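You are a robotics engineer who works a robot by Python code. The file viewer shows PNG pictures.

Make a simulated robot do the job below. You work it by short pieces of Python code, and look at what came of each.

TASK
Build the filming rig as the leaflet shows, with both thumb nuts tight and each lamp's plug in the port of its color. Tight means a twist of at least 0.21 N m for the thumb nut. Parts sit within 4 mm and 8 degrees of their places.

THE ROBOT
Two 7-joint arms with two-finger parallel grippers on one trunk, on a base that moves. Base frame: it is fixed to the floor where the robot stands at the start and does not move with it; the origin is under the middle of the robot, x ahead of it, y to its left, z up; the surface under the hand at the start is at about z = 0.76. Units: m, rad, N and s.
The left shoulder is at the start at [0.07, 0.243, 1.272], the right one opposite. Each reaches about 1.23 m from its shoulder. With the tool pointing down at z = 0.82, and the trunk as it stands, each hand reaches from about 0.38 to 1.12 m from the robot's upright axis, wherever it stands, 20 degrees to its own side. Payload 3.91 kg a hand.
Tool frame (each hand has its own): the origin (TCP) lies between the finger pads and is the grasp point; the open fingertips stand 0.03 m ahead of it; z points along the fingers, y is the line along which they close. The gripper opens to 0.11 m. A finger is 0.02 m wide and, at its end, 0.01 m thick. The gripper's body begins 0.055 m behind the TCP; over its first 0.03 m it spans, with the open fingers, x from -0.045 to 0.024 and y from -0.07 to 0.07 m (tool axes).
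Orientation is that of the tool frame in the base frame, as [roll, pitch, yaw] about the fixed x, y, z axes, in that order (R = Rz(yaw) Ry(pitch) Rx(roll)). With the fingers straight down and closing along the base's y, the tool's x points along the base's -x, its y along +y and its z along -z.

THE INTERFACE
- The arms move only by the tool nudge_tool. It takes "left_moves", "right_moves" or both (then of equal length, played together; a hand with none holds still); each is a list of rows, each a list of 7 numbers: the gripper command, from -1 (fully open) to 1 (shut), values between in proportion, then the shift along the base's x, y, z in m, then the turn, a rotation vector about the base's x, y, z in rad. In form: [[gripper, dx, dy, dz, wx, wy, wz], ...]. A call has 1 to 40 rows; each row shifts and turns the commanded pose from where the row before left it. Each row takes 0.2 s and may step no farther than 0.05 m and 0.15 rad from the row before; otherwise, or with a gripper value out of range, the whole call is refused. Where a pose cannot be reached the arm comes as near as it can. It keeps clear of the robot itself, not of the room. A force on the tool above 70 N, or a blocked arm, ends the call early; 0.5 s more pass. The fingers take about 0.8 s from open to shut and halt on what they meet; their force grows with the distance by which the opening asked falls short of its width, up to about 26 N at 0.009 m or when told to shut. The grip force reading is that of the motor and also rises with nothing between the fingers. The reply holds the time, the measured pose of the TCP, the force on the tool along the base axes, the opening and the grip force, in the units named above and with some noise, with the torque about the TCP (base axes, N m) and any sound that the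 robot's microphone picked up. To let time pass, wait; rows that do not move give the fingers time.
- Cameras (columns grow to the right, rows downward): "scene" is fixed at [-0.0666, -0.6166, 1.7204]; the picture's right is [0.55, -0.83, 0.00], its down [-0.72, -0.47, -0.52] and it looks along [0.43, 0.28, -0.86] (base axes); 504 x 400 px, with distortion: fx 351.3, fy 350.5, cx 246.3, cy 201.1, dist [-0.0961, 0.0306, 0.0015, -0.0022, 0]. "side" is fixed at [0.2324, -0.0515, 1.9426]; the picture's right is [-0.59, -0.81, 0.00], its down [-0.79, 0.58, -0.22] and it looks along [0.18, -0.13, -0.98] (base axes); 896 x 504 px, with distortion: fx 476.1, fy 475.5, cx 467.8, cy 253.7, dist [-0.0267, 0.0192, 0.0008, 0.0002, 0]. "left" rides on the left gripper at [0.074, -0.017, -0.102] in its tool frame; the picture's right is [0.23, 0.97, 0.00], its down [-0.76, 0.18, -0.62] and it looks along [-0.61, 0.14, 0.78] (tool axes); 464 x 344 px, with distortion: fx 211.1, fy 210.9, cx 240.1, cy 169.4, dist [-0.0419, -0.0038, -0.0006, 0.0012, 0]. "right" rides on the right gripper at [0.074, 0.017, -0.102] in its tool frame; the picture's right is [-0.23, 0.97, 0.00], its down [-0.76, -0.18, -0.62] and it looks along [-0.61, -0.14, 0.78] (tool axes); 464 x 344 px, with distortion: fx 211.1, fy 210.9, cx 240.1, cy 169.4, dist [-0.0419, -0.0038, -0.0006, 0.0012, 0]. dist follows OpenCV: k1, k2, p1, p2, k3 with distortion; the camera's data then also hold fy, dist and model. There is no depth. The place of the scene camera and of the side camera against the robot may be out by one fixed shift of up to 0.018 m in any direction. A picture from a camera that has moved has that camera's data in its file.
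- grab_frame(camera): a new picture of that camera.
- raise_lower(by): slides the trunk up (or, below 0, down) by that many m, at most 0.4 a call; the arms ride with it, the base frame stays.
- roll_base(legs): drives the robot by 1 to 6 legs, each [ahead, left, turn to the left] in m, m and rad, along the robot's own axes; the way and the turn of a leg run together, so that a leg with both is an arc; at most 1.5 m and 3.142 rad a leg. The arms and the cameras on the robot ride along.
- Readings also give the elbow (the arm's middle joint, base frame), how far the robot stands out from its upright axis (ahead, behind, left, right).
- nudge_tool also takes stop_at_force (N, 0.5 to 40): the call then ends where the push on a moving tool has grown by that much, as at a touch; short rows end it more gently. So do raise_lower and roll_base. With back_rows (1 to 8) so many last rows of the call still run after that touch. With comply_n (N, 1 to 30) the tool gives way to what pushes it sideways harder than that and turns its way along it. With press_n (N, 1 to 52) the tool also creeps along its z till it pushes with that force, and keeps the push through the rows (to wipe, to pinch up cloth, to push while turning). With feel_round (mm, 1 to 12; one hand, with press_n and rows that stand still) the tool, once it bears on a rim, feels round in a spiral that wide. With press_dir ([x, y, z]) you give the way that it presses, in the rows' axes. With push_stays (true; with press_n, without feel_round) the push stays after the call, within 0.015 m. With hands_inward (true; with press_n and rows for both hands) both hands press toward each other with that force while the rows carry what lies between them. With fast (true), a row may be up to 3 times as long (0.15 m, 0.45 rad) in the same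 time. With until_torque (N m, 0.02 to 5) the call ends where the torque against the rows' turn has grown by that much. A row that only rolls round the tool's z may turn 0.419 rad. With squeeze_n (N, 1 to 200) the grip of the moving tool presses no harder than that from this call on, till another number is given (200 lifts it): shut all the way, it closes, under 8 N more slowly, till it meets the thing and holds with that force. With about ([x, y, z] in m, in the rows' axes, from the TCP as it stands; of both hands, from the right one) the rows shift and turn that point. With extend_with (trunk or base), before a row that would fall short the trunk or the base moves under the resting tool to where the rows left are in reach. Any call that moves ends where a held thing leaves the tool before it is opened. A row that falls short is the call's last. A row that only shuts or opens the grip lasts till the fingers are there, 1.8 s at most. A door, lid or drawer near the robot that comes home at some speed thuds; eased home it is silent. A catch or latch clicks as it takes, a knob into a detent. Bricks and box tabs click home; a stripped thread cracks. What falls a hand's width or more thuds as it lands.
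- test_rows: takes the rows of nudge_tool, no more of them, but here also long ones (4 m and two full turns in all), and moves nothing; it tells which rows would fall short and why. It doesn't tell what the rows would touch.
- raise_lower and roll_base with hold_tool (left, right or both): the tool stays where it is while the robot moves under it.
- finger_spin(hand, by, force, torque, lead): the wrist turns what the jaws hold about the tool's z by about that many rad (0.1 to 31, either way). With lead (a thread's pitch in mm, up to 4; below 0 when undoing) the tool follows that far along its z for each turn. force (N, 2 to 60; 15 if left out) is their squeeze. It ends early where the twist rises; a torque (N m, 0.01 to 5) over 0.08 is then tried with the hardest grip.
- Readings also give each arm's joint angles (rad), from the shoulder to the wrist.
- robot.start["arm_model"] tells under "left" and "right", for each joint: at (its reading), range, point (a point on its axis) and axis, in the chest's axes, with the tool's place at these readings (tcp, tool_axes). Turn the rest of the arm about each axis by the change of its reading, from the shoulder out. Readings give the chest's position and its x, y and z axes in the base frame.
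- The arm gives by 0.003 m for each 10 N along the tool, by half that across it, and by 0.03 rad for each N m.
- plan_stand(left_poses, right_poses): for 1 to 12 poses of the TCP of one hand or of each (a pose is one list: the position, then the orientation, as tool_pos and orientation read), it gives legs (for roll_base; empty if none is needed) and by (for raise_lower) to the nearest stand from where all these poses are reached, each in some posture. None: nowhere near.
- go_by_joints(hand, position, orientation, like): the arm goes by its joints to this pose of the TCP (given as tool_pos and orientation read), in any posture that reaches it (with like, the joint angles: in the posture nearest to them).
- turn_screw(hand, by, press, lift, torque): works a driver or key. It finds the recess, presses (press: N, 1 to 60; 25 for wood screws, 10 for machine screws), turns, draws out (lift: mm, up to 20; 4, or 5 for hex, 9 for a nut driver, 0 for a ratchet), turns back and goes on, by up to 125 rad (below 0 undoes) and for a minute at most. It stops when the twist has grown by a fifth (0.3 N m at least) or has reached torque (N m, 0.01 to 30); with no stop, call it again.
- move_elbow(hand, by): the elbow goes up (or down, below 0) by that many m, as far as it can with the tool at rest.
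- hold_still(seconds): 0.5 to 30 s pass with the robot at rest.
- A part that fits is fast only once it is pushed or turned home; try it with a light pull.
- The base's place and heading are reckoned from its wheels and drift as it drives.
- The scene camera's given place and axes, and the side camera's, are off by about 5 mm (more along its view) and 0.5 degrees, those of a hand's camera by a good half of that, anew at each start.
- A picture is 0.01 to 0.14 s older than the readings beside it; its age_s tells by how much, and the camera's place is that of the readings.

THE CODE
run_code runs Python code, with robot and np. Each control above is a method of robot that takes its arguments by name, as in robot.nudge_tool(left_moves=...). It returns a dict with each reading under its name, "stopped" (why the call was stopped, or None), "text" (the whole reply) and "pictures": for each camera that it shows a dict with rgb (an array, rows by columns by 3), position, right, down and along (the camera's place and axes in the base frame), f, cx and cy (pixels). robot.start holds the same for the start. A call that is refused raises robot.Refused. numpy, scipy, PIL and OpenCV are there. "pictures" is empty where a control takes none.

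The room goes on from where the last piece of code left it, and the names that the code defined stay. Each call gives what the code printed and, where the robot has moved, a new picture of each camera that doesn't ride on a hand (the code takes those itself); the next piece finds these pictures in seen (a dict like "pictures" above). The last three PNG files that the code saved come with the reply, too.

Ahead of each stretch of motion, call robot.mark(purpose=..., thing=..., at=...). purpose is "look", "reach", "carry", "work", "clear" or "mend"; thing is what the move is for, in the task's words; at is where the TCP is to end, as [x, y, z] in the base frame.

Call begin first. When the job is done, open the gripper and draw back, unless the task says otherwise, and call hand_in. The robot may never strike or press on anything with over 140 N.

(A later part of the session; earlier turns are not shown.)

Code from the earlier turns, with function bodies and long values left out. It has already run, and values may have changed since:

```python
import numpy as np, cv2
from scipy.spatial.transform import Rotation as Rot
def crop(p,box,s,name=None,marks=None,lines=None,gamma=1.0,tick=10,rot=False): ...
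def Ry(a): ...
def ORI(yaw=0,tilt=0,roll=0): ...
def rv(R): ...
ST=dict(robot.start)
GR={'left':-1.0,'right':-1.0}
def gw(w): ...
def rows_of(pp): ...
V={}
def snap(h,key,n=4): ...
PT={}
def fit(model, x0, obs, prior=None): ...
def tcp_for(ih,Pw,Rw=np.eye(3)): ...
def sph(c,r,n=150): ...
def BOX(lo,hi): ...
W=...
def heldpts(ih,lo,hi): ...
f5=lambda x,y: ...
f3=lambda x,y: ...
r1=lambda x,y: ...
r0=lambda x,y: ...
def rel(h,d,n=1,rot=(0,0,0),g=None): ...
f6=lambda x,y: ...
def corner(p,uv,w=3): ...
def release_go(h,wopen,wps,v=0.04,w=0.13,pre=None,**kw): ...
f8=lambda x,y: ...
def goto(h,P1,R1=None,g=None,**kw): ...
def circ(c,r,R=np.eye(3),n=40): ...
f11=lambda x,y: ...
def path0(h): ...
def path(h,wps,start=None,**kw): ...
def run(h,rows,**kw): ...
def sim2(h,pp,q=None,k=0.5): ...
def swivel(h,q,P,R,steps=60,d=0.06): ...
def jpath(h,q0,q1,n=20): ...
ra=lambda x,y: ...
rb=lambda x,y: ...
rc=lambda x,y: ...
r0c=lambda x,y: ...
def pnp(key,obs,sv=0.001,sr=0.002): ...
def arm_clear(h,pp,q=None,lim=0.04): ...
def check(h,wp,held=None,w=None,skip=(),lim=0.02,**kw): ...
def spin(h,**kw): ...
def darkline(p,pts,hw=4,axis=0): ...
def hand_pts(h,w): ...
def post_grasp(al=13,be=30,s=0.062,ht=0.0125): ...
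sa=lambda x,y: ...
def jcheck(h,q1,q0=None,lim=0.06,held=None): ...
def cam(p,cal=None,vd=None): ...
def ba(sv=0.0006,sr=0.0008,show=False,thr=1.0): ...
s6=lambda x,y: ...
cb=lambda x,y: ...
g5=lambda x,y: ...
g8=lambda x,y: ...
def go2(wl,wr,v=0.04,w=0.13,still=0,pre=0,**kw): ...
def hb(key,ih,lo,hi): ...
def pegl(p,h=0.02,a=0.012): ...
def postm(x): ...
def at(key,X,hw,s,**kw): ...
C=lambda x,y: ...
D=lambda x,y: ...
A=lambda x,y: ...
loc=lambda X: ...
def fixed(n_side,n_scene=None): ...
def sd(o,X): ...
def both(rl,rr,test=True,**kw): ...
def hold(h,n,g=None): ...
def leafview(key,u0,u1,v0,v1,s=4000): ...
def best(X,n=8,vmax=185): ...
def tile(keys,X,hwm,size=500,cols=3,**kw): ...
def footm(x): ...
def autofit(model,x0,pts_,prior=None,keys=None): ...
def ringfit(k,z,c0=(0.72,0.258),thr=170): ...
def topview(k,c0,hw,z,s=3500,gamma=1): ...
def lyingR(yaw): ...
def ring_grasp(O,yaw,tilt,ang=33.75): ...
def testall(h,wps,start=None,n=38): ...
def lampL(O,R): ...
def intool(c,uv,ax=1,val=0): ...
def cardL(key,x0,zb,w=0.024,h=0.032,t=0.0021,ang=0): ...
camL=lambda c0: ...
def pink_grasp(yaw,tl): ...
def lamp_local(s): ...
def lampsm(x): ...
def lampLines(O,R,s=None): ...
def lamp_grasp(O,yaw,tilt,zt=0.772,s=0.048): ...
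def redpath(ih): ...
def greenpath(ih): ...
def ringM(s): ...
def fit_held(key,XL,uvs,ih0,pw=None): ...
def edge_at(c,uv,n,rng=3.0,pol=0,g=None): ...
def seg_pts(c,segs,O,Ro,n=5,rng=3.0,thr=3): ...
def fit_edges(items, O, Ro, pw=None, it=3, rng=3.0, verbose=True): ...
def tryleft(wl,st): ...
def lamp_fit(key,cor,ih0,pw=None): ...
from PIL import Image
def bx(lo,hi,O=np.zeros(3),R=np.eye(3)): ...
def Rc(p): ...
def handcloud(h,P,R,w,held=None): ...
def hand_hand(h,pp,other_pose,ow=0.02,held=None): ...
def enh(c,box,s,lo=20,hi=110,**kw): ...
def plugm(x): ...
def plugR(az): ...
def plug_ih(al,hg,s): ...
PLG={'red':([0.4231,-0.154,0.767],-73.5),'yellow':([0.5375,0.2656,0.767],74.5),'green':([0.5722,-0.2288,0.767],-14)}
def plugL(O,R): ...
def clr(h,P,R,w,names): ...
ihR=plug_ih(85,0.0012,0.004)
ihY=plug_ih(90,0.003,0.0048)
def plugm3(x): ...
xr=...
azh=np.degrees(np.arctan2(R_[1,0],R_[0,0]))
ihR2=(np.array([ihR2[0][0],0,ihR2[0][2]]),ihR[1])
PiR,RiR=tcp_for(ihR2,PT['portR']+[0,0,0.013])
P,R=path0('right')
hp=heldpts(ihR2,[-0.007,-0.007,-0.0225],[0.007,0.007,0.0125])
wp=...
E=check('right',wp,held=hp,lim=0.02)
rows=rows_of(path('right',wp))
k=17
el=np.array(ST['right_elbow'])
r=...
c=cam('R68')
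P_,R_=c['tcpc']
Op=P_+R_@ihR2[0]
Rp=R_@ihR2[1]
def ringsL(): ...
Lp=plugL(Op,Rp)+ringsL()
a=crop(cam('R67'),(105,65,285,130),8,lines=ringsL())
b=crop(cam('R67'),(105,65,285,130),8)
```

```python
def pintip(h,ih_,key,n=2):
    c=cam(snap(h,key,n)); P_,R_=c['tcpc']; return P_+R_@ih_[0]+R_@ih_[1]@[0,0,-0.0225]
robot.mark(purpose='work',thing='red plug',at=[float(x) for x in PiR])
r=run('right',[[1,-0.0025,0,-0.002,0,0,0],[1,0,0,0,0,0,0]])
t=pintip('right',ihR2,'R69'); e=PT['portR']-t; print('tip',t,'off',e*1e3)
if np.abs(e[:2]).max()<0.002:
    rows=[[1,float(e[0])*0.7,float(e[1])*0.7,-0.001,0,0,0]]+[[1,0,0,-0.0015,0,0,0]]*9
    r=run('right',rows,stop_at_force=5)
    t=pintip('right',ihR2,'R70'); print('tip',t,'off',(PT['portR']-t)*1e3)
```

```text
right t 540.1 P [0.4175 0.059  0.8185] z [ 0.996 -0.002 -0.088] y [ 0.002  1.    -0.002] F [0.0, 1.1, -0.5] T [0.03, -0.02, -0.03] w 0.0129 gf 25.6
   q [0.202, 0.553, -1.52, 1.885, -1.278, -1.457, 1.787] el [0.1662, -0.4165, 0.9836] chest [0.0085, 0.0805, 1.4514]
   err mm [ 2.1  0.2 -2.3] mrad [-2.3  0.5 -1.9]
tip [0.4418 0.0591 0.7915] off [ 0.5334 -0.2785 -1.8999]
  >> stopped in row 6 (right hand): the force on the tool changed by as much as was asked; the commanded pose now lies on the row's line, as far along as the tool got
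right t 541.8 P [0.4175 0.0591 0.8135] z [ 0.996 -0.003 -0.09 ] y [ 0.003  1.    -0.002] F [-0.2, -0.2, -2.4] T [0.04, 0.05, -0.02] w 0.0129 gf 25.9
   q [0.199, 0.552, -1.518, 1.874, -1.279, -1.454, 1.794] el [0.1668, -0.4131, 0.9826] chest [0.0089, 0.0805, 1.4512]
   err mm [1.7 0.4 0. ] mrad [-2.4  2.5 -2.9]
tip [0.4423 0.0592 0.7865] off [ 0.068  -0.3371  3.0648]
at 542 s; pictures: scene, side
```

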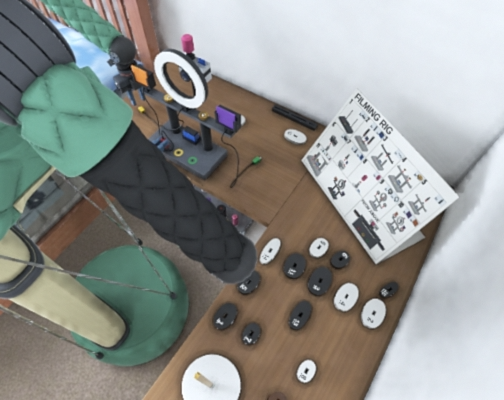

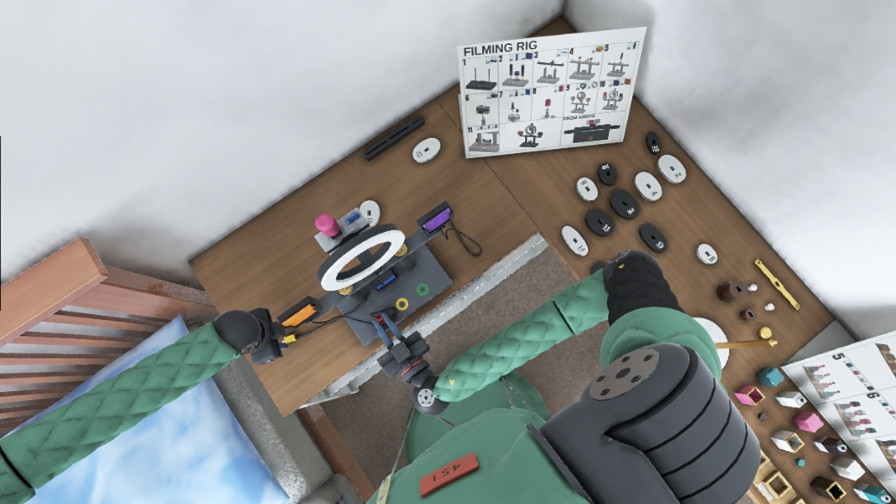

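```python
r=run('right',[[1,0,0,-0.0015,0,0,0]]*8,stop_at_force=15)
t=pintip('right',ihR2,'R71',6); print('tip',t,'off',(PT['portR']-t)*1e3)
c=cam('R71'); P_,R_=c['tcpc']
Image.fromarray(np.hstack([enh(c,(205,100,280,180),10,lo=0,hi=140,lines=plugL(P_+R_@ihR2[0],R_@ihR2[1]),tick=5),enh(c,(205,100,280,180),10,lo=0,hi=140,tick=5)])).save('a.png')
```

```text
>> heard: snap | stopped in row 8 (right hand): the force on the tool changed by as much as was asked; the commanded pose now lies on the row's line, as far along as the tool got
right t 544.1 P [0.4175 0.059  0.8081] z [ 0.997 -0.003 -0.078] y [ 0.003  1.    -0.005] F [2.3, 2.2, 0.5] T [0.04, -0.05, 0.06] w 0.0129 gf 26.1
   q [0.195, 0.548, -1.517, 1.857, -1.297, -1.45, 1.806] el [0.1652, -0.4135, 0.9804] chest [0.0091, 0.0808, 1.4512]
   err mm [1.7 0.3 0. ] mrad [-4.6 -9.6 -2.8]
tip [0.4421 0.0584 0.7811] off [0.2268 0.4025 8.4862]
at 544 s; pictures: scene, side, a.png
```

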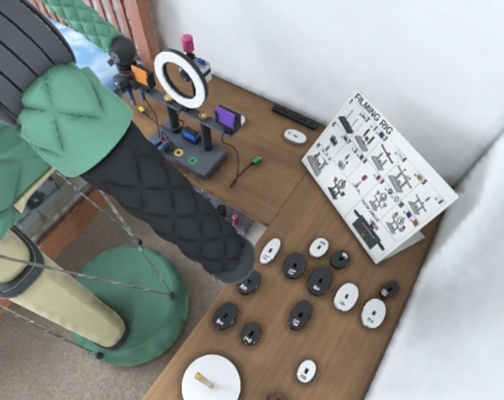

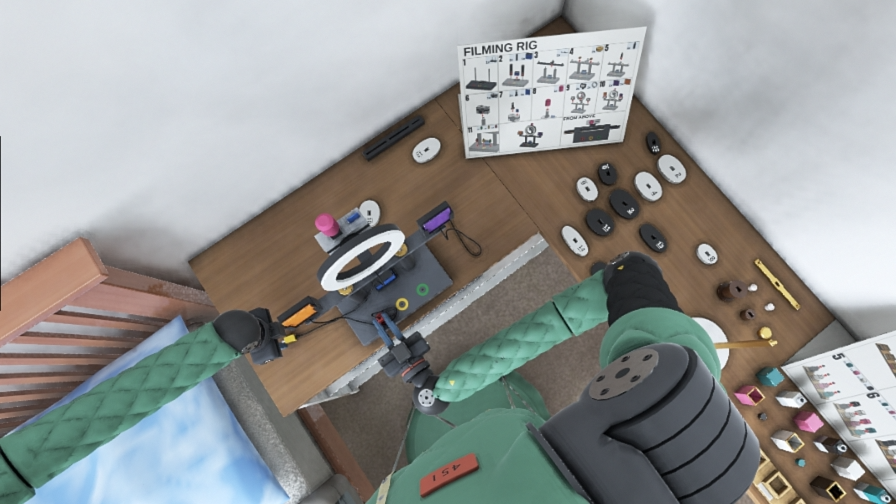

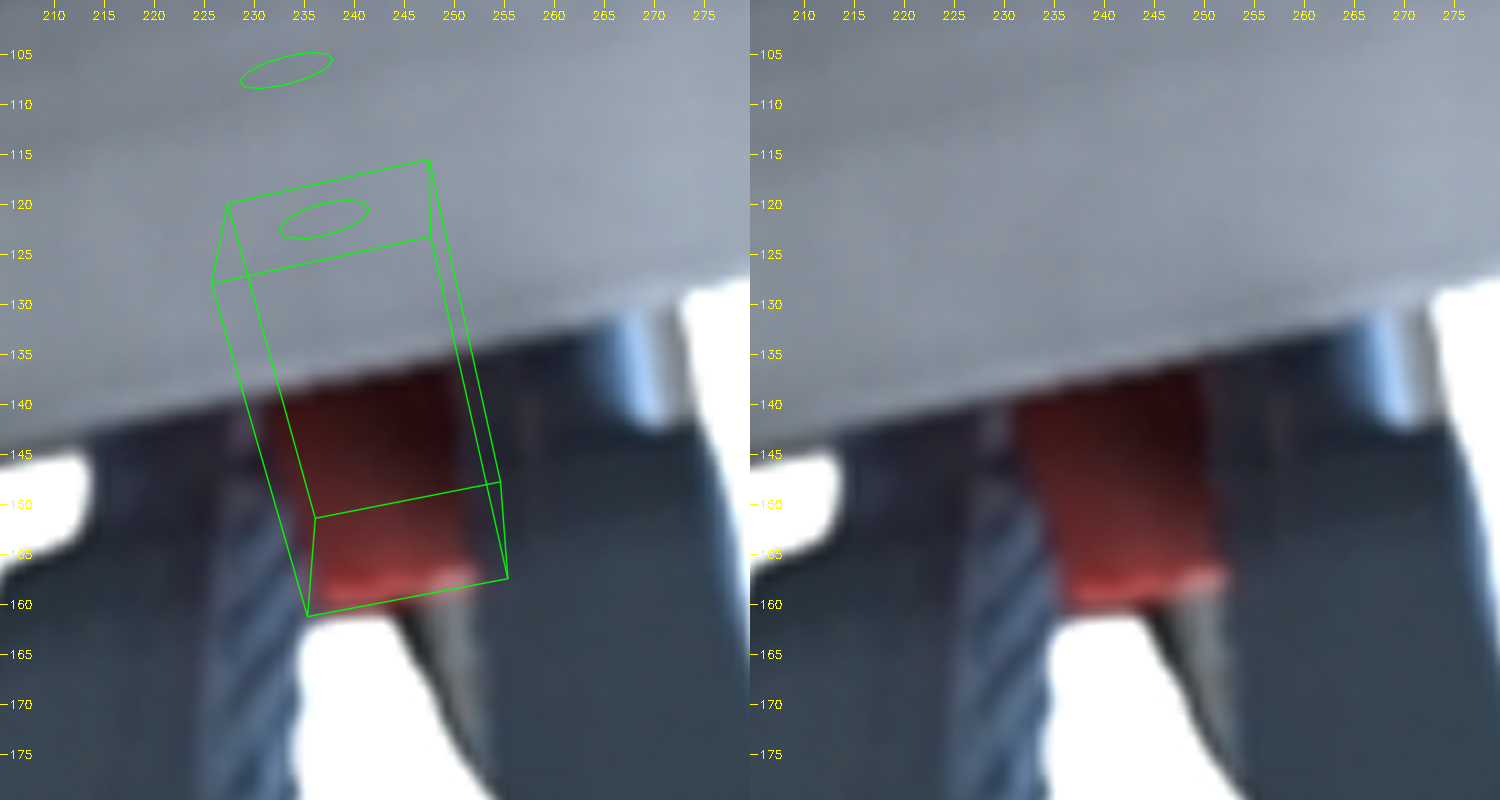

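```python
robot.mark(purpose='work',thing='red plug',at=[0.4175,0.059,0.809])
r=run('right',[[1,0,0,0.0005,0,0,0]]*2+hold('right',2)); print(r['text'].split('\n')[-3:])
W['plugRM']=BOX([0.435,0.0515,0.79],[0.4495,0.066,0.828])
W['cabG']=BOX([0.47,-0.215,0.76],[0.50,-0.16,0.94]); W['cabG2']=BOX([0.43,-0.245,0.76],[0.48,-0.2,0.80])
ihG=plug_ih(90,0.003,0.0028)
p=np.array([np.cos(np.radians(-14)),np.sin(np.radians(-14)),0]); RG0=Rot.from_rotvec(p*np.radians(8)).as_matrix()@plugR(-14)
PG,RG=tcp_for(ihG,np.array(PLG['green'][0])+[0,0,0.0009],RG0); print(PG,RG.round(2))
HG=PG-0.04*RG[:,2]
P,R=path0('right')
wpG=[(P+[-0.022,0,0.006],R,0.024),([0.385,0.05,0.85],ORI(0,65),0.024),([0.385,-0.03,0.885],ORI(10,22),0.024),([0.39,-0.18,0.90],ORI(65,5),0.024),([0.46,-0.30,0.90],ORI(120,0),0.024),([0.565,-0.285,0.885],RG,0.024),(HG,RG,0.024)]
GR['right']=gw(0.024); E=check('right',wpG+[(PG,RG)],lim=0.025); GR['right']=1.0; print(E[::3].round(2))
```

```text
right t 545.0 P [0.4179 0.0589 0.8086] z [ 0.995  0.001 -0.096] y [-0.001  1.    -0.001] F [2.7, 2.3, -7.7] T [0.1, 0.11, 0.1] w 0.0129 gf 25.9
   q [0.194, 0.552, -1.513, 1.866, -1.279, -1.443, 1.801] el [0.1632, -0.4151, 0.9812] chest [0.01, 0.0814, 1.451]
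   err mm [ 2.1  0.2 -0.5] mrad [-1.1  8.5  1. ]
['stands out: [0.603, 0.27, 0.696, 0.57]', 'chest position: [0.01, 0.0814, 1.451]', 'chest axes: [[1.0, -0.0024, -0.0069], [0.0024, 1.0, -0.0013], [0.0069, 0.0013, 1.0]]']
[ 0.5689 -0.2309  0.7948] [[ 0.97 -0.24  0.03]
 [-0.24 -0.96  0.14]
 [ 0.   -0.14 -0.99]]
35 rows every row is in reach
  clr ('fingers', 'table') 1.9 at [ 0.569 -0.231  0.795]
  clr ('fingers', 'plugRM') 4.7 at [0.411 0.059 0.81 ]
  clr ('fingers', 'base') 8.5 at [0.411 0.059 0.81 ]
  clr ('body', 'lampRM') 14.3 at [ 0.569 -0.231  0.795]
  clr ('body', 'cabG') 16.3 at [ 0.414 -0.222  0.9  ]
  clr ('body', 'bar') 19.1 at [ 0.568 -0.233  0.811]
  clr ('fingers', 'cabG') 19.5 at [ 0.424 -0.238  0.9  ]
  clr ('body', 'filtRM') 23.8 at [ 0.427 -0.243  0.9  ]
sim2 elbow min [ 0.1478 -0.6647  0.9837] max [ 0.3046 -0.4147  1.3206] err 0.0 q [ 0.84  1.01 -1.61  1.84  1.02 -0.94 -1.93]
  arm [(('fore', 'lampRM'), 20), (('fore', 'filtRM'), 36)]
[[ 0.16 -0.41  0.98  0.    0.18  0.56 -1.52  1.88 -1.29 -1.46  1.8 ]
 [ 0.15 -0.44  1.    0.    0.16  0.62 -1.45  2.1  -0.91 -1.44  1.58]
 [ 0.17 -0.49  1.04  0.    0.22  0.73 -1.38  2.27 -0.41 -1.43  1.38]
 [ 0.2  -0.53  1.08  0.    0.31  0.82 -1.3   2.34  0.15 -1.46  1.21]
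 [ 0.21 -0.59  1.16  0.    0.43  0.98 -1.36  2.36  0.38 -1.31  0.84]
 [ 0.22 -0.62  1.22  0.    0.55  1.1  -1.42  2.34  0.62 -1.22  0.41]
 [ 0.22 -0.65  1.27  0.    0.65  1.18 -1.48  2.3   0.78 -1.19 -0.07]
 [ 0.21 -0.66  1.3   0.    0.73  1.23 -1.52  2.24  0.87 -1.15 -0.55]
 [ 0.21 -0.66  1.32  0.    0.8   1.27 -1.55  2.18  0.94 -1.13 -1.03]
 [ 0.23 -0.66  1.31  0.    0.85  1.23 -1.56  2.09  1.01 -1.07 -1.47]
 [ 0.26 -0.64  1.31  0.    0.91  1.18 -1.58  1.99  1.11 -1.   -1.94]
 [ 0.3  -0.6   1.25  0.    0.86  1.03 -1.61  1.87  1.03 -0.95 -1.93]]
at 545 s; pictures: scene, side
```

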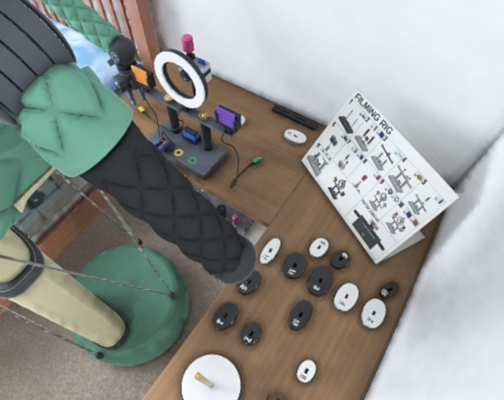

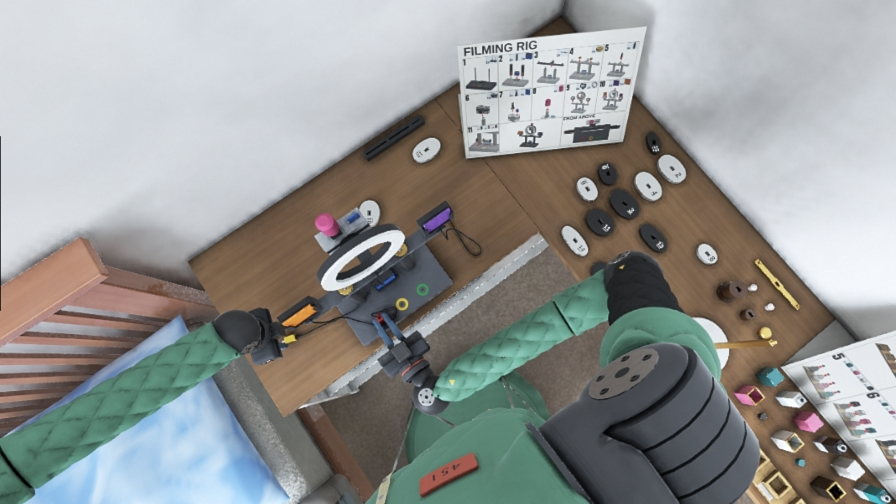

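```python
xy=fit(plugm3,[0.5375,0.2656,np.radians(74.5)],[('L58',(1,1,1),(230.4,107.8)),('L58',(1,-1,1),(249.2,112.3)),('L58',(-1,-1,1),(240,139.6)),('L58',(-1,1,1),(223.8,135.4)),('L58','pin',(243.3,95.8))])
PLG['yellow']=([xy[0],xy[1],0.767],float(np.degrees(xy[2])))
PY,RY=tcp_for(ihY,PLG['yellow'][0],plugR(PLG['yellow'][1]))
robot.mark(purpose='clear',thing='red plug',at=[0.395,0.059,0.814])
r=run('right',[[1,0.0005,0.0004,-0.0008,0,0,0],[gw(0.024),0,0,0,0,0,0]])
P,R=path0('right'); wpG[0]=(P+[-0.022,0,0.006],R,0.024)
rr=rows_of(path('right',wpG,v=0.045,w=0.145))
PL_,RL_=cam('L58')['tcpc']; Pc_,Rc_=path0('left')
rl=rows_of(path('left',[(Pc_+(PY-PL_)*[1,1,0.55]+[0,0,0.0005],RY),(Pc_+(PY-PL_)+[0,0,0.001],RY)],n=6))
rl=hold('left',len(rr)-len(rl))+rl
print(len(rr),max(np.linalg.norm(q[4:]) for q in rr))
robot.mark(purpose='reach',thing='green plug and yellow plug',at=[float(x) for x in HG])
r=both(rl+[[rl[-1][0],0,0,0,0,0,0]],rr)
snap('right','R72',8); snap('left','L59',8); fixed('S23','C18')
L=sum([plugL(PLG[k][0],plugR(PLG[k][1])) for k in PLG],[])
Image.fromarray(np.hstack([tile(['R72'],PLG['green'][0],0.04,size=800,cols=1,lines=L),tile(['L59'],PLG['yellow'][0],0.04,size=800,cols=1,lines=L)])).save('a.png')
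Image.fromarray(topview('S23',[0.47,0.05],0.2,0.79,s=3000)).save('b.png'); print((cam('L59')['tcpc'][0]-PY)*1e3)
```

```text
x [0.5381 0.2652 1.2722] res [ 0.7  0.4 -0.8  0.5 -0.1 -0.3  0.1  0.   0.  -0.7]
right t 545.9 P [0.4175 0.0584 0.808 ] z [ 0.996  0.001 -0.085] y [-0.001  1.    -0.005] F [-0.5, 0.5, 0.8] T [0.0, 0.0, -0.02] w 0.024 gf 0.1
   q [0.194, 0.55, -1.515, 1.862, -1.29, -1.447, 1.801] el [0.1632, -0.4151, 0.9812] chest [0.0097, 0.0803, 1.4519]
   err mm [ 1.2 -0.7 -0.3] mrad [-4.8 -2.6  1.2]
31 0.1422879248901011
left t 553.5 P [0.537  0.2621 0.7951] z [-0.01 -0.   -1.  ] y [ 0.959 -0.284 -0.01 ] F [0.0, 0.4, 0.4] T [-0.02, -0.01, -0.05] w 0.0281 gf 0.0
   q [1.204, 0.738, -2.112, 1.925, 0.948, -0.983, -0.398] el [0.457, 0.6616, 1.2842] chest [0.0121, 0.0784, 1.4523]
   err [3.5 0.7 2.2]
right t 553.5 P [ 0.5652 -0.2354  0.8345] z [ 0.035  0.142 -0.989] y [-0.242 -0.959 -0.146] F [0.0, 0.3, 0.3] T [-0.01, -0.04, 0.0] w 0.024 gf 0.0
   q [0.853, 1.068, -1.578, 1.941, 1.025, -0.988, -1.911] el [0.2898, -0.6197, 1.2582] chest [0.0121, 0.0784, 1.4523]
   err [-2.3  0.9  0.1]
[-0.1856 -0.0022  2.7088]
at 553 s; pictures: scene, side, a.png, b.png
```

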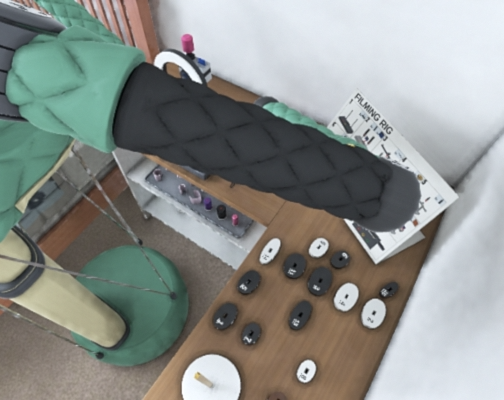

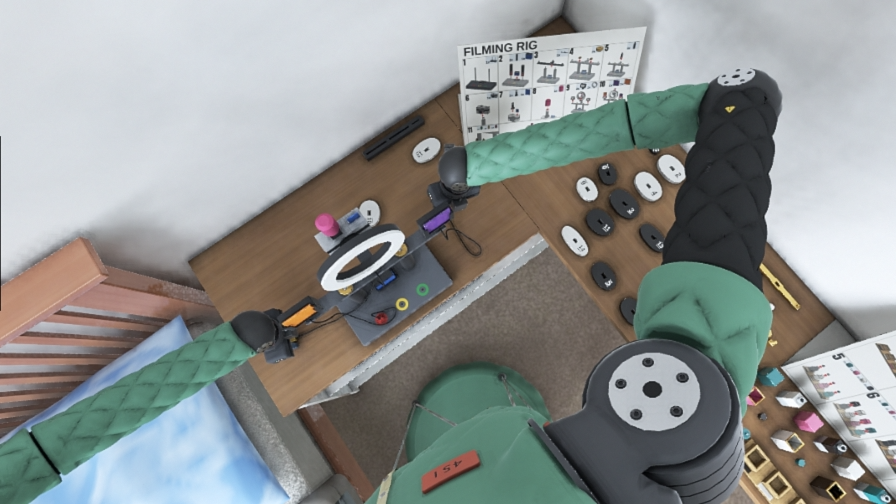

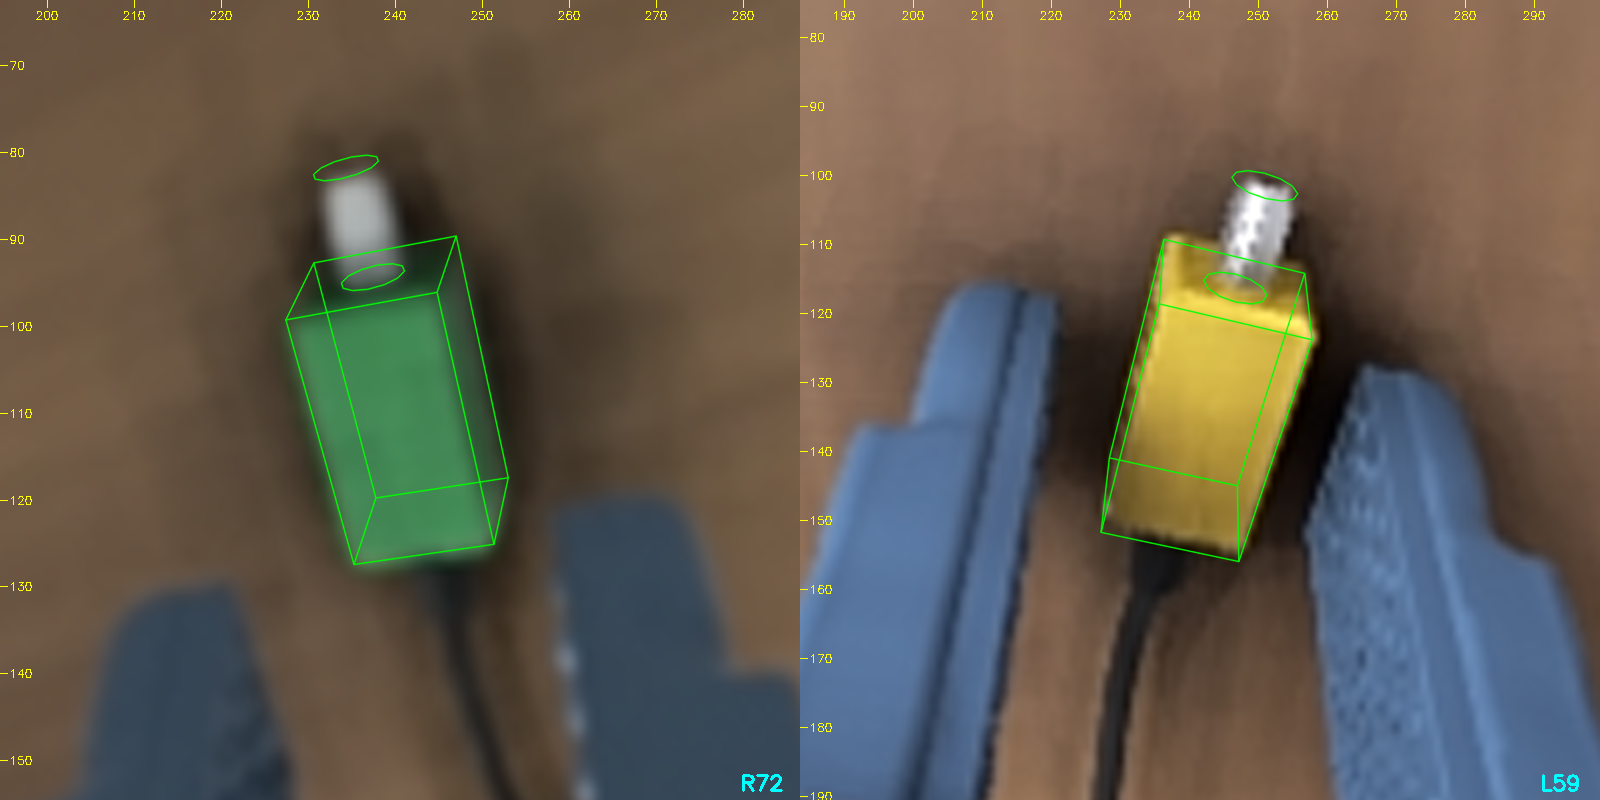

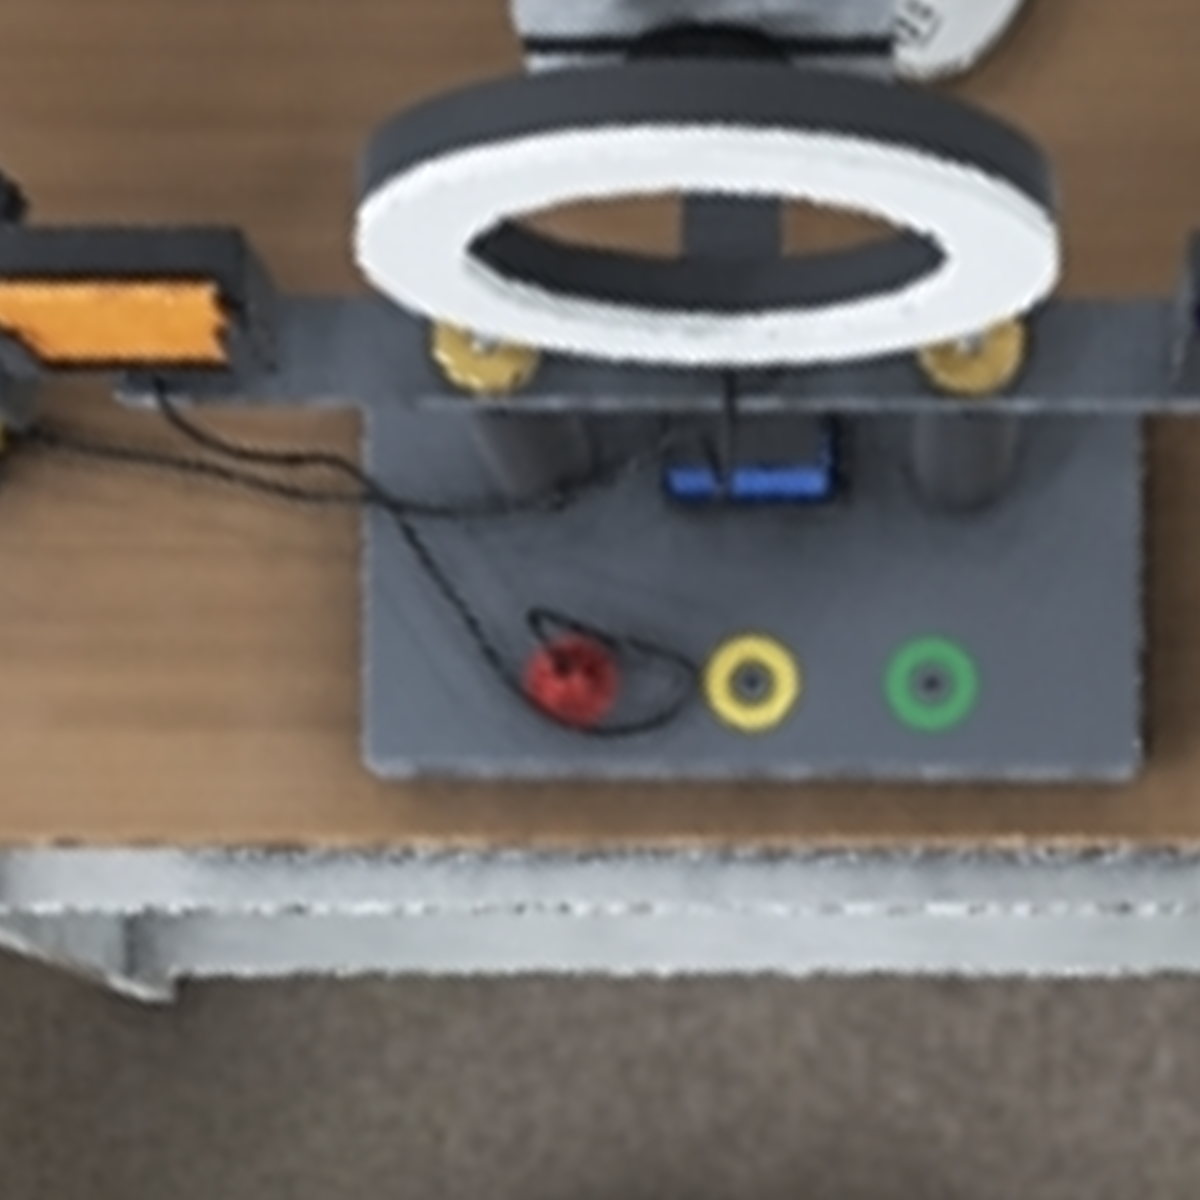

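```python
robot.mark(purpose='reach',thing='yellow plug',at=[float(x) for x in PY])
r=run('left',[[gw(0.028),0.0005,0,-0.002,0,0,0],[1,0,0,0,0,0,0]],squeeze_n=200)
c=cam(snap('left','L60',8)); P_,R_=c['tcpc']; print(P_)
Image.fromarray(np.hstack([crop(c,(205,95,280,175),10,lines=plugL(P_+R_@ihY[0],R_@ihY[1]),tick=5),crop(c,(205,95,280,175),10,tick=5)])).save('a.png')
PiY,RiY=tcp_for(ihY,PT['portY']+[0,0,0.013])
P,R=path0('left'); hpY=heldpts(ihY,[-0.007,-0.007,-0.0225],[0.007,0.007,0.0125])
W.pop('cabY',None); W['cabR']=BOX([0.42,0.015,0.79],[0.47,0.10,0.855]); W['cabR2']=BOX([0.46,0.09,0.79],[0.50,0.17,0.94])
wpY2=[(P+[-0.004,0.006,0.03],R),([0.46,0.27,0.85],ORI(-80,0)),([0.385,0.19,0.875],ORI(-35,8)),([0.368,0.07,0.875],ORI(-3,38)),([0.378,0.0,0.85],ORI(0,75)),(PiY+[-0.002,0,0.016],RiY)]
E=check('left',wpY2,held=hpY,lim=0.02); print(E[::3].round(2)); print(clr('left',PiY,RiY,0.022,['base','plugRM']))
```

```text
left t 554.4 P [0.5372 0.2622 0.7907] z [-0.01  -0.006 -1.   ] y [ 0.959 -0.283 -0.008] F [0.1, 0.3, -0.7] T [0.01, 0.02, -0.01] w 0.013 gf 26.5
   q [1.199, 0.738, -2.112, 1.918, 0.946, -0.976, -0.401] el [0.4585, 0.6601, 1.2833] chest [0.0123, 0.0783, 1.4523]
   err mm [ 3.2  0.8 -0.2] mrad [-6.4  9.9 11.7]
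[0.5371 0.2621 0.7909]
25 rows every row is in reach
  clr ('fingers', 'cabR') -2.1 at [ 0.41  -0.001  0.825]
  clr ('held', 'table') 3.9 at [0.533 0.262 0.796]
  clr ('held', 'base') 6.0 at [ 0.415 -0.001  0.822]
  clr ('fingers', 'table') 6.1 at [0.533 0.262 0.796]
  clr ('held', 'cabR') 7.2 at [0.387 0.001 0.843]
  clr ('body', 'lampLM') 11.7 at [0.533 0.262 0.796]
sim2 elbow min [0.2927 0.4693 0.9788] max [0.4601 0.7077 1.2935] err 0.0 q [ 0.45  0.34 -1.83  1.75 -1.16 -1.74  1.82]
  arm [(('fore', 'lampLM'), 20), (('fore', 'filtLM'), 30)]
[[ 0.46  0.67  1.29  0.    1.21  0.74 -2.11  1.94  0.95 -0.99 -0.4 ]
 [ 0.43  0.7   1.28  0.    1.17  0.82 -2.06  2.08  0.88 -1.09 -0.04]
 [ 0.4   0.71  1.26  0.    1.07  0.85 -1.98  2.18  0.77 -1.16  0.41]
 [ 0.39  0.7   1.21  0.    0.95  0.83 -1.88  2.26  0.63 -1.25  0.87]
 [ 0.37  0.66  1.15  0.    0.8   0.75 -1.82  2.3   0.34 -1.38  1.29]
 [ 0.35  0.6   1.08  0.    0.66  0.6  -1.79  2.27 -0.03 -1.59  1.6 ]
 [ 0.34  0.53  1.03  0.    0.59  0.47 -1.85  2.15 -0.43 -1.74  1.74]
 [ 0.31  0.48  0.99  0.    0.49  0.37 -1.87  1.95 -0.88 -1.78  1.74]
 [ 0.29  0.47  0.98  0.    0.45  0.34 -1.83  1.75 -1.16 -1.74  1.82]]
{'base': np.float64(4.5), 'plugRM': np.float64(24.3)}
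at 554 s; pictures: scene, side, a.png
```

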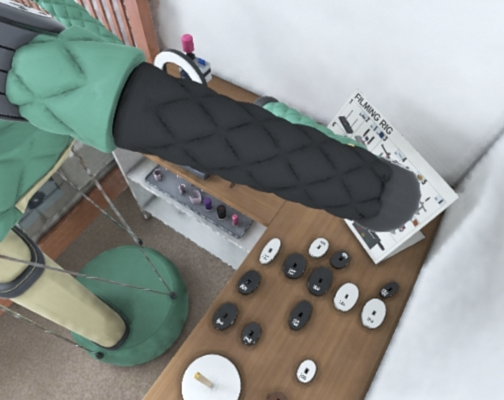

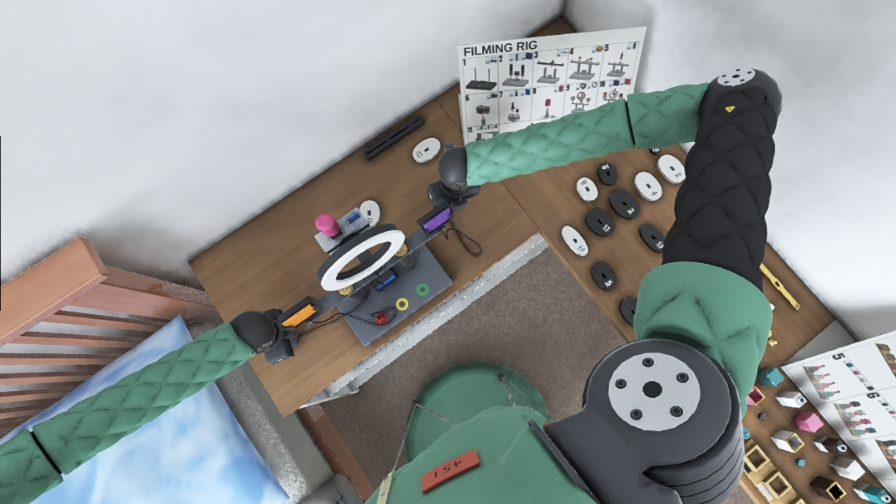

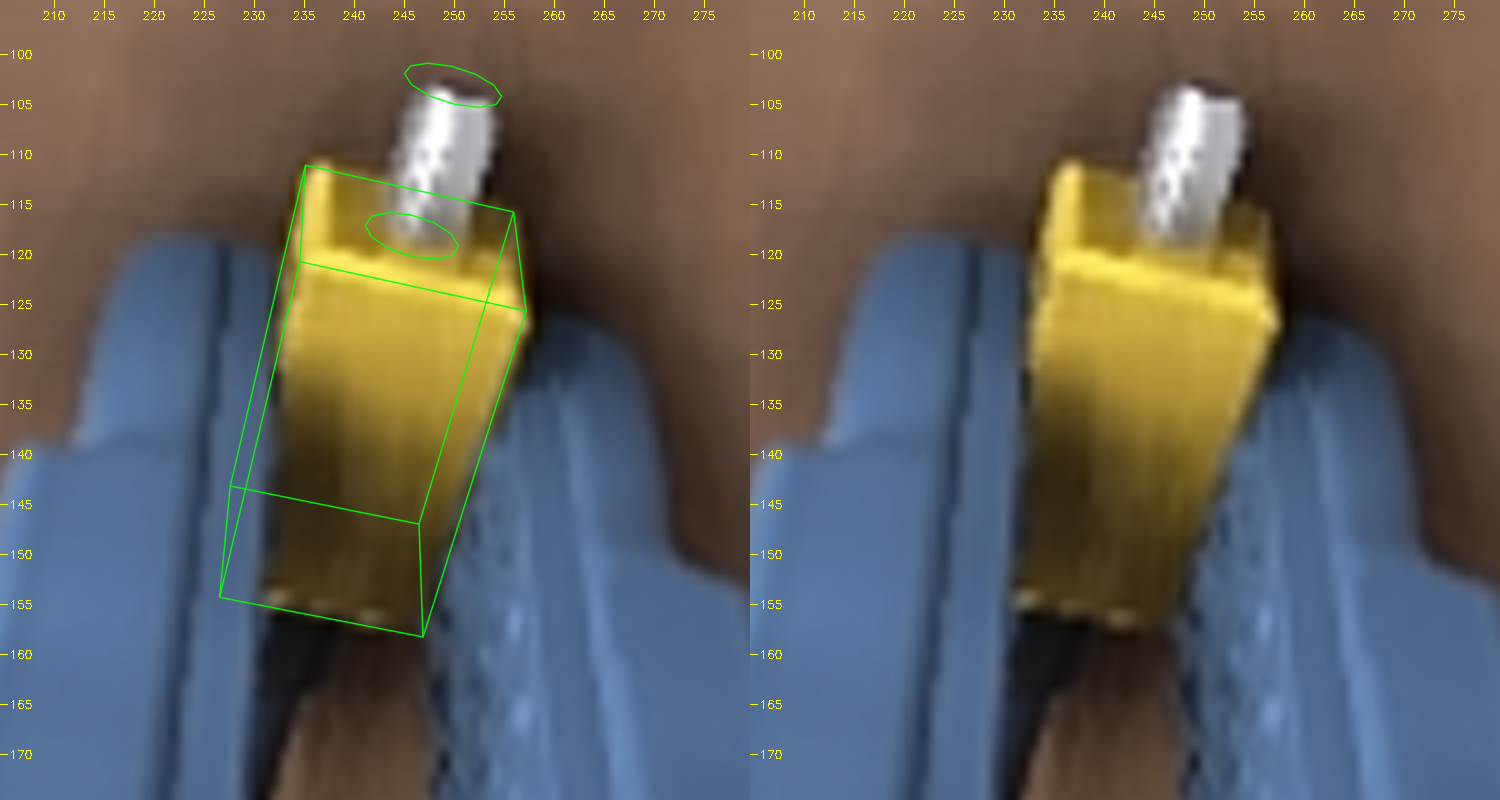

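```python
xy=fit(plugm3,[0.538,0.265,np.radians(73)],[('L60',(1,1,1),(234.3,121.3)),('L60',(1,-1,1),(257.3,126.3)),('L60',(1,1,0),(235,110.8)),('L60',(1,-1,0),(256,115.3)),('L60',(-1,-1,1),(246.8,158.2))])
Op=np.array([xy[0],xy[1],0.767]); t_=R_.T@(Op-P_); Rrel=R_.T@plugR(np.degrees(xy[2])); print(t_,ihY[0],np.degrees(rv(Rrel@ihY[1].T)))
ihY2=(np.array([t_[0],0,t_[2]]),Ry(np.degrees(rv(Rrel@ihY[1].T))[1])@ihY[1])
PiY,RiY=tcp_for(ihY2,PT['portY']+[0,0,0.013]); print(PiY,RiY.round(3),clr('left',PiY,RiY,0.022,['base','plugRM']))
wpY2=[(P+[-0.004,0.006,0.03],R),([0.46,0.27,0.85],ORI(-80,0)),([0.385,0.19,0.875],ORI(-35,8)),([0.368,0.06,0.875],ORI(-3,38)),([0.378,-0.008,0.85],ORI(0,72)),(PiY+[-0.002,0,0.016],RiY)]
rowsY=rows_of(path('left',wpY2)); print(len(rowsY),robot.test_rows(left_moves=rowsY)['text'])
robot.mark(purpose='carry',thing='yellow plug',at=[float(x) for x in PiY+[0,0,0.016]])
k=19
r=run('left',rowsY[:k]); snap('left','L61',4); fixed('S24')
Image.fromarray(cv2.resize(V['L61']['rgb'],None,fx=3,fy=3,interpolation=cv2.INTER_CUBIC)).save('a.png')
Image.fromarray(topview('S24',[0.47,0.05],0.2,0.79,s=3000)).save('b.png')
```

```text
x [0.5378 0.2655 1.2875] res [-0.  -0.4 -0.1 -0.4  0.   0.2  0.1  0.4  0.1  0.4]
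[ 0.0036 -0.0001  0.0239] [0.003  0.     0.0252] [-0.4599  0.4659 -0.2314]
[ 0.4184 -0.0011  0.8059] [[ 0.008  0.     1.   ]
 [ 0.     1.     0.   ]
 [-1.     0.     0.008]] {'base': np.float64(4.9), 'plugRM': np.float64(24.0)}
25 every row is in reach
left t 558.7 P [0.3747 0.0329 0.8665] z [ 0.785 -0.028 -0.618] y [ 0.033  0.999 -0.003] F [-0.5, -0.7, -1.3] T [-0.01, -0.02, -0.01] w 0.0129 gf 26.4
   q [0.595, 0.449, -1.868, 2.142, -0.447, -1.754, 1.754] el [0.347, 0.5207, 1.0308] chest [0.0103, 0.0741, 1.4525]
   err mm [ 2.7 -0.1  1.4] mrad [-7.4 -4.7 -1.4]
at 559 s; pictures: scene, side, a.png, b.png
```

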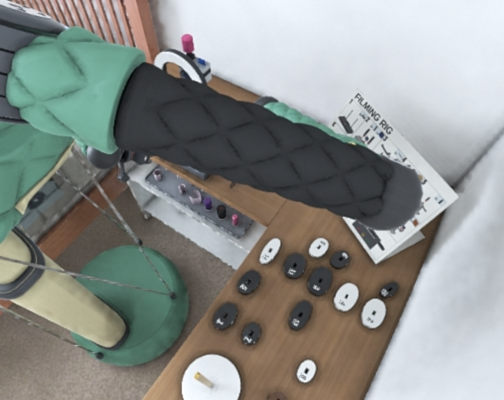

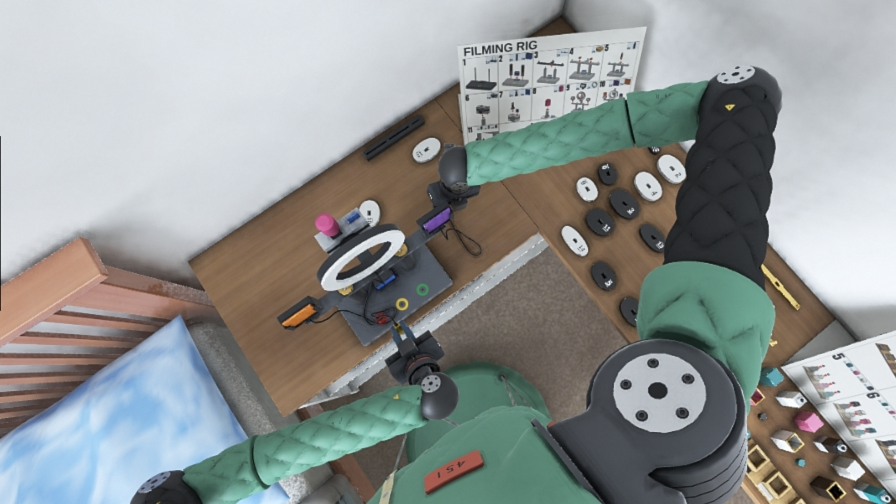

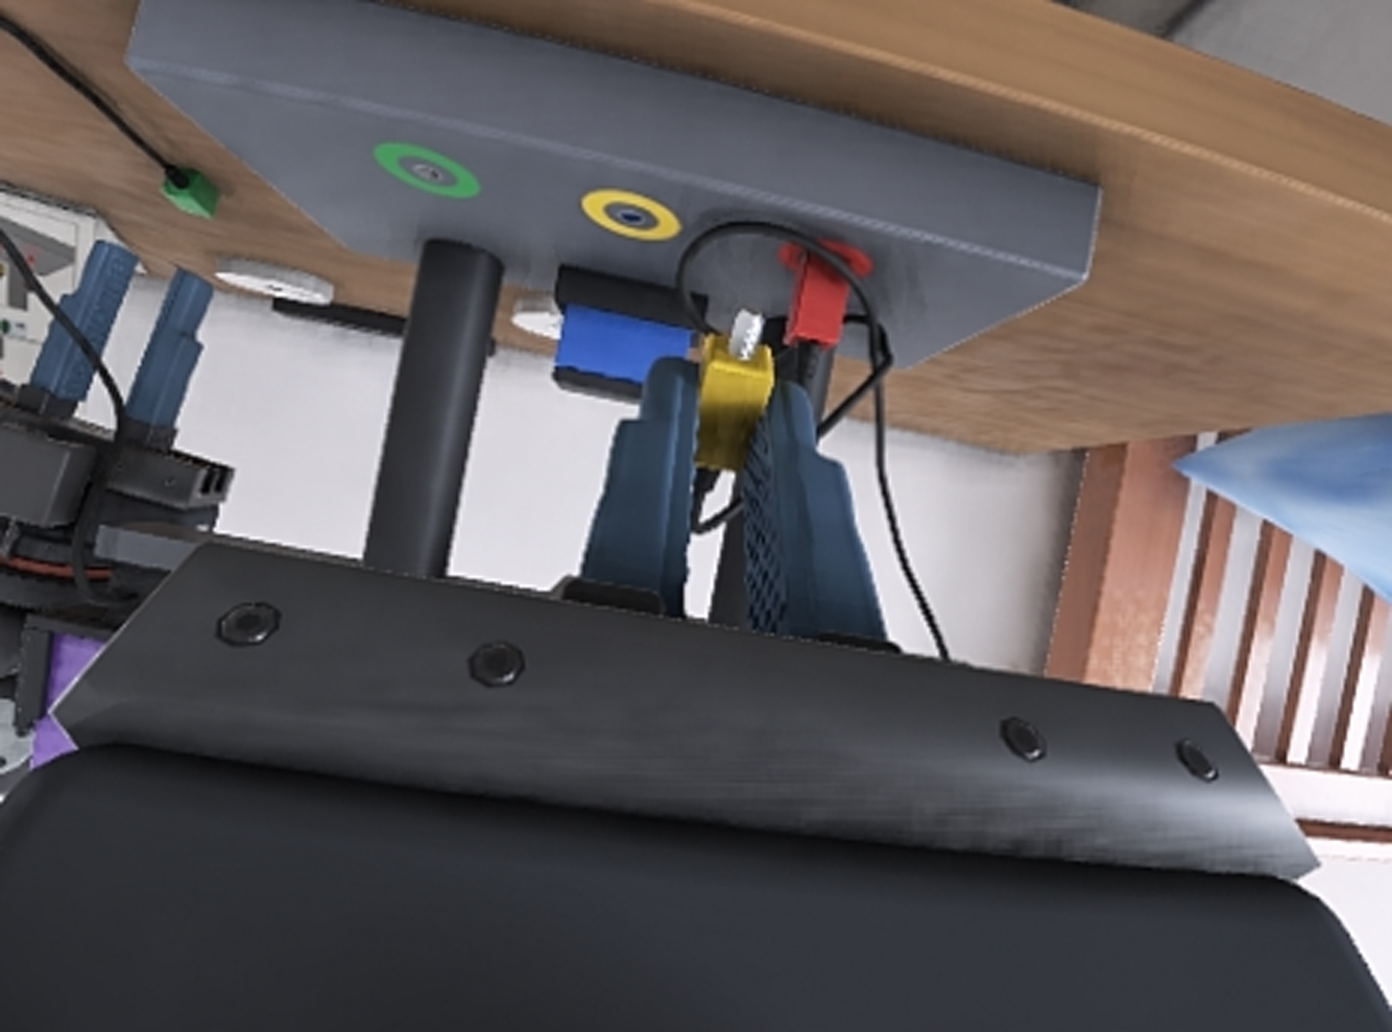

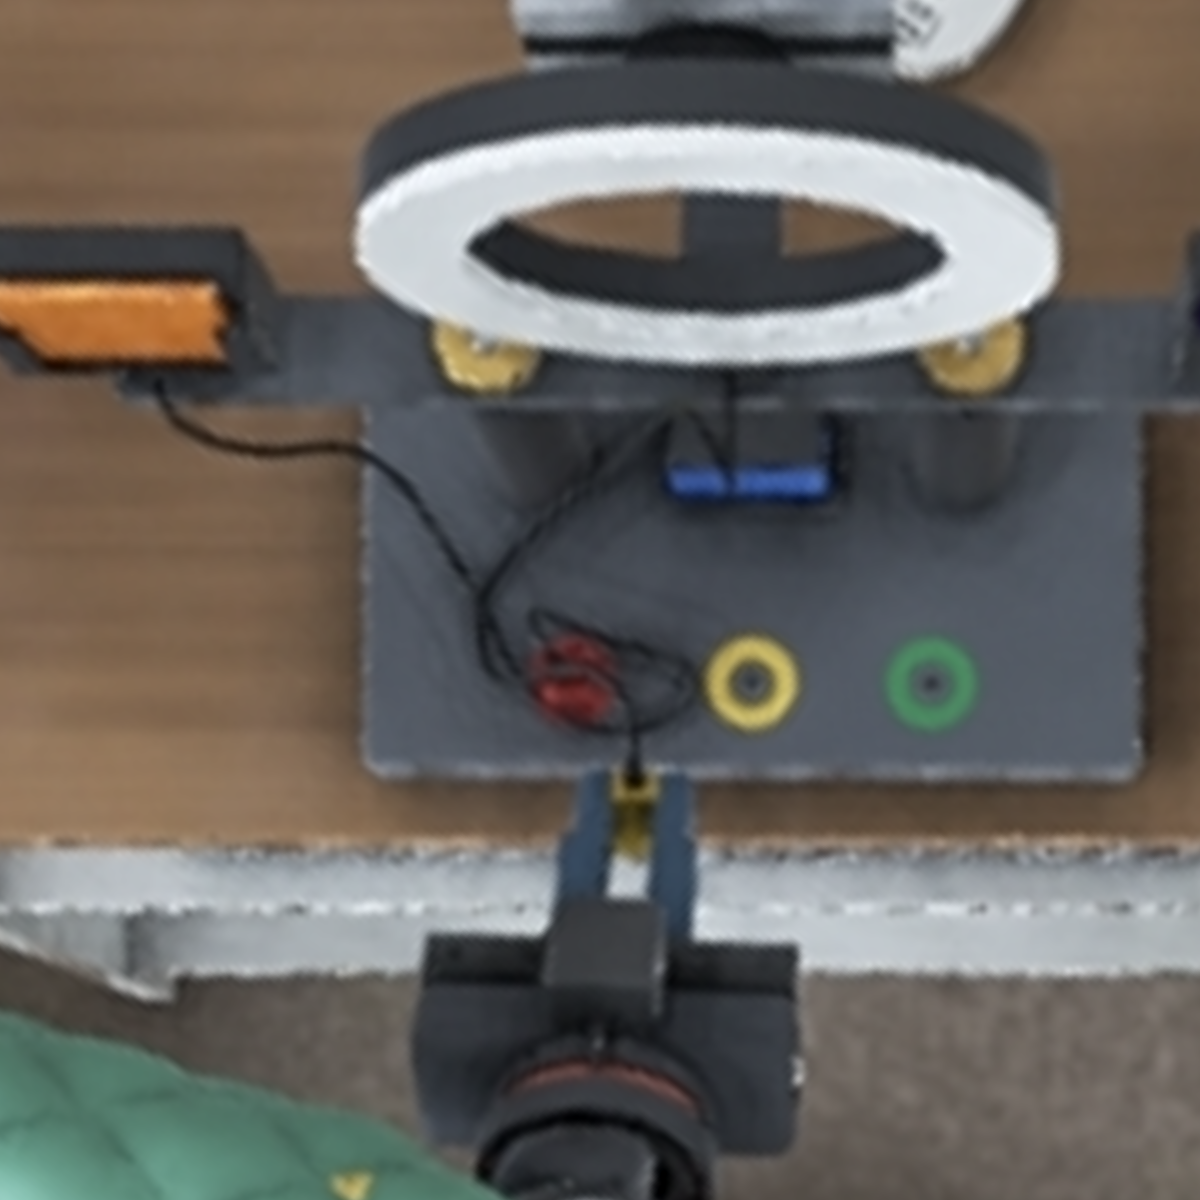

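```python
c=cam('L61'); Lr=ringsL()+plugL(PT['portR']+[0,0,0.013],np.eye(3))
Image.fromarray(np.vstack([crop(c,(115,40,305,125),8,lines=Lr),crop(c,(115,40,305,125),8)])).save('a.png')
```

```text
at 559 s; pictures: a.png
```

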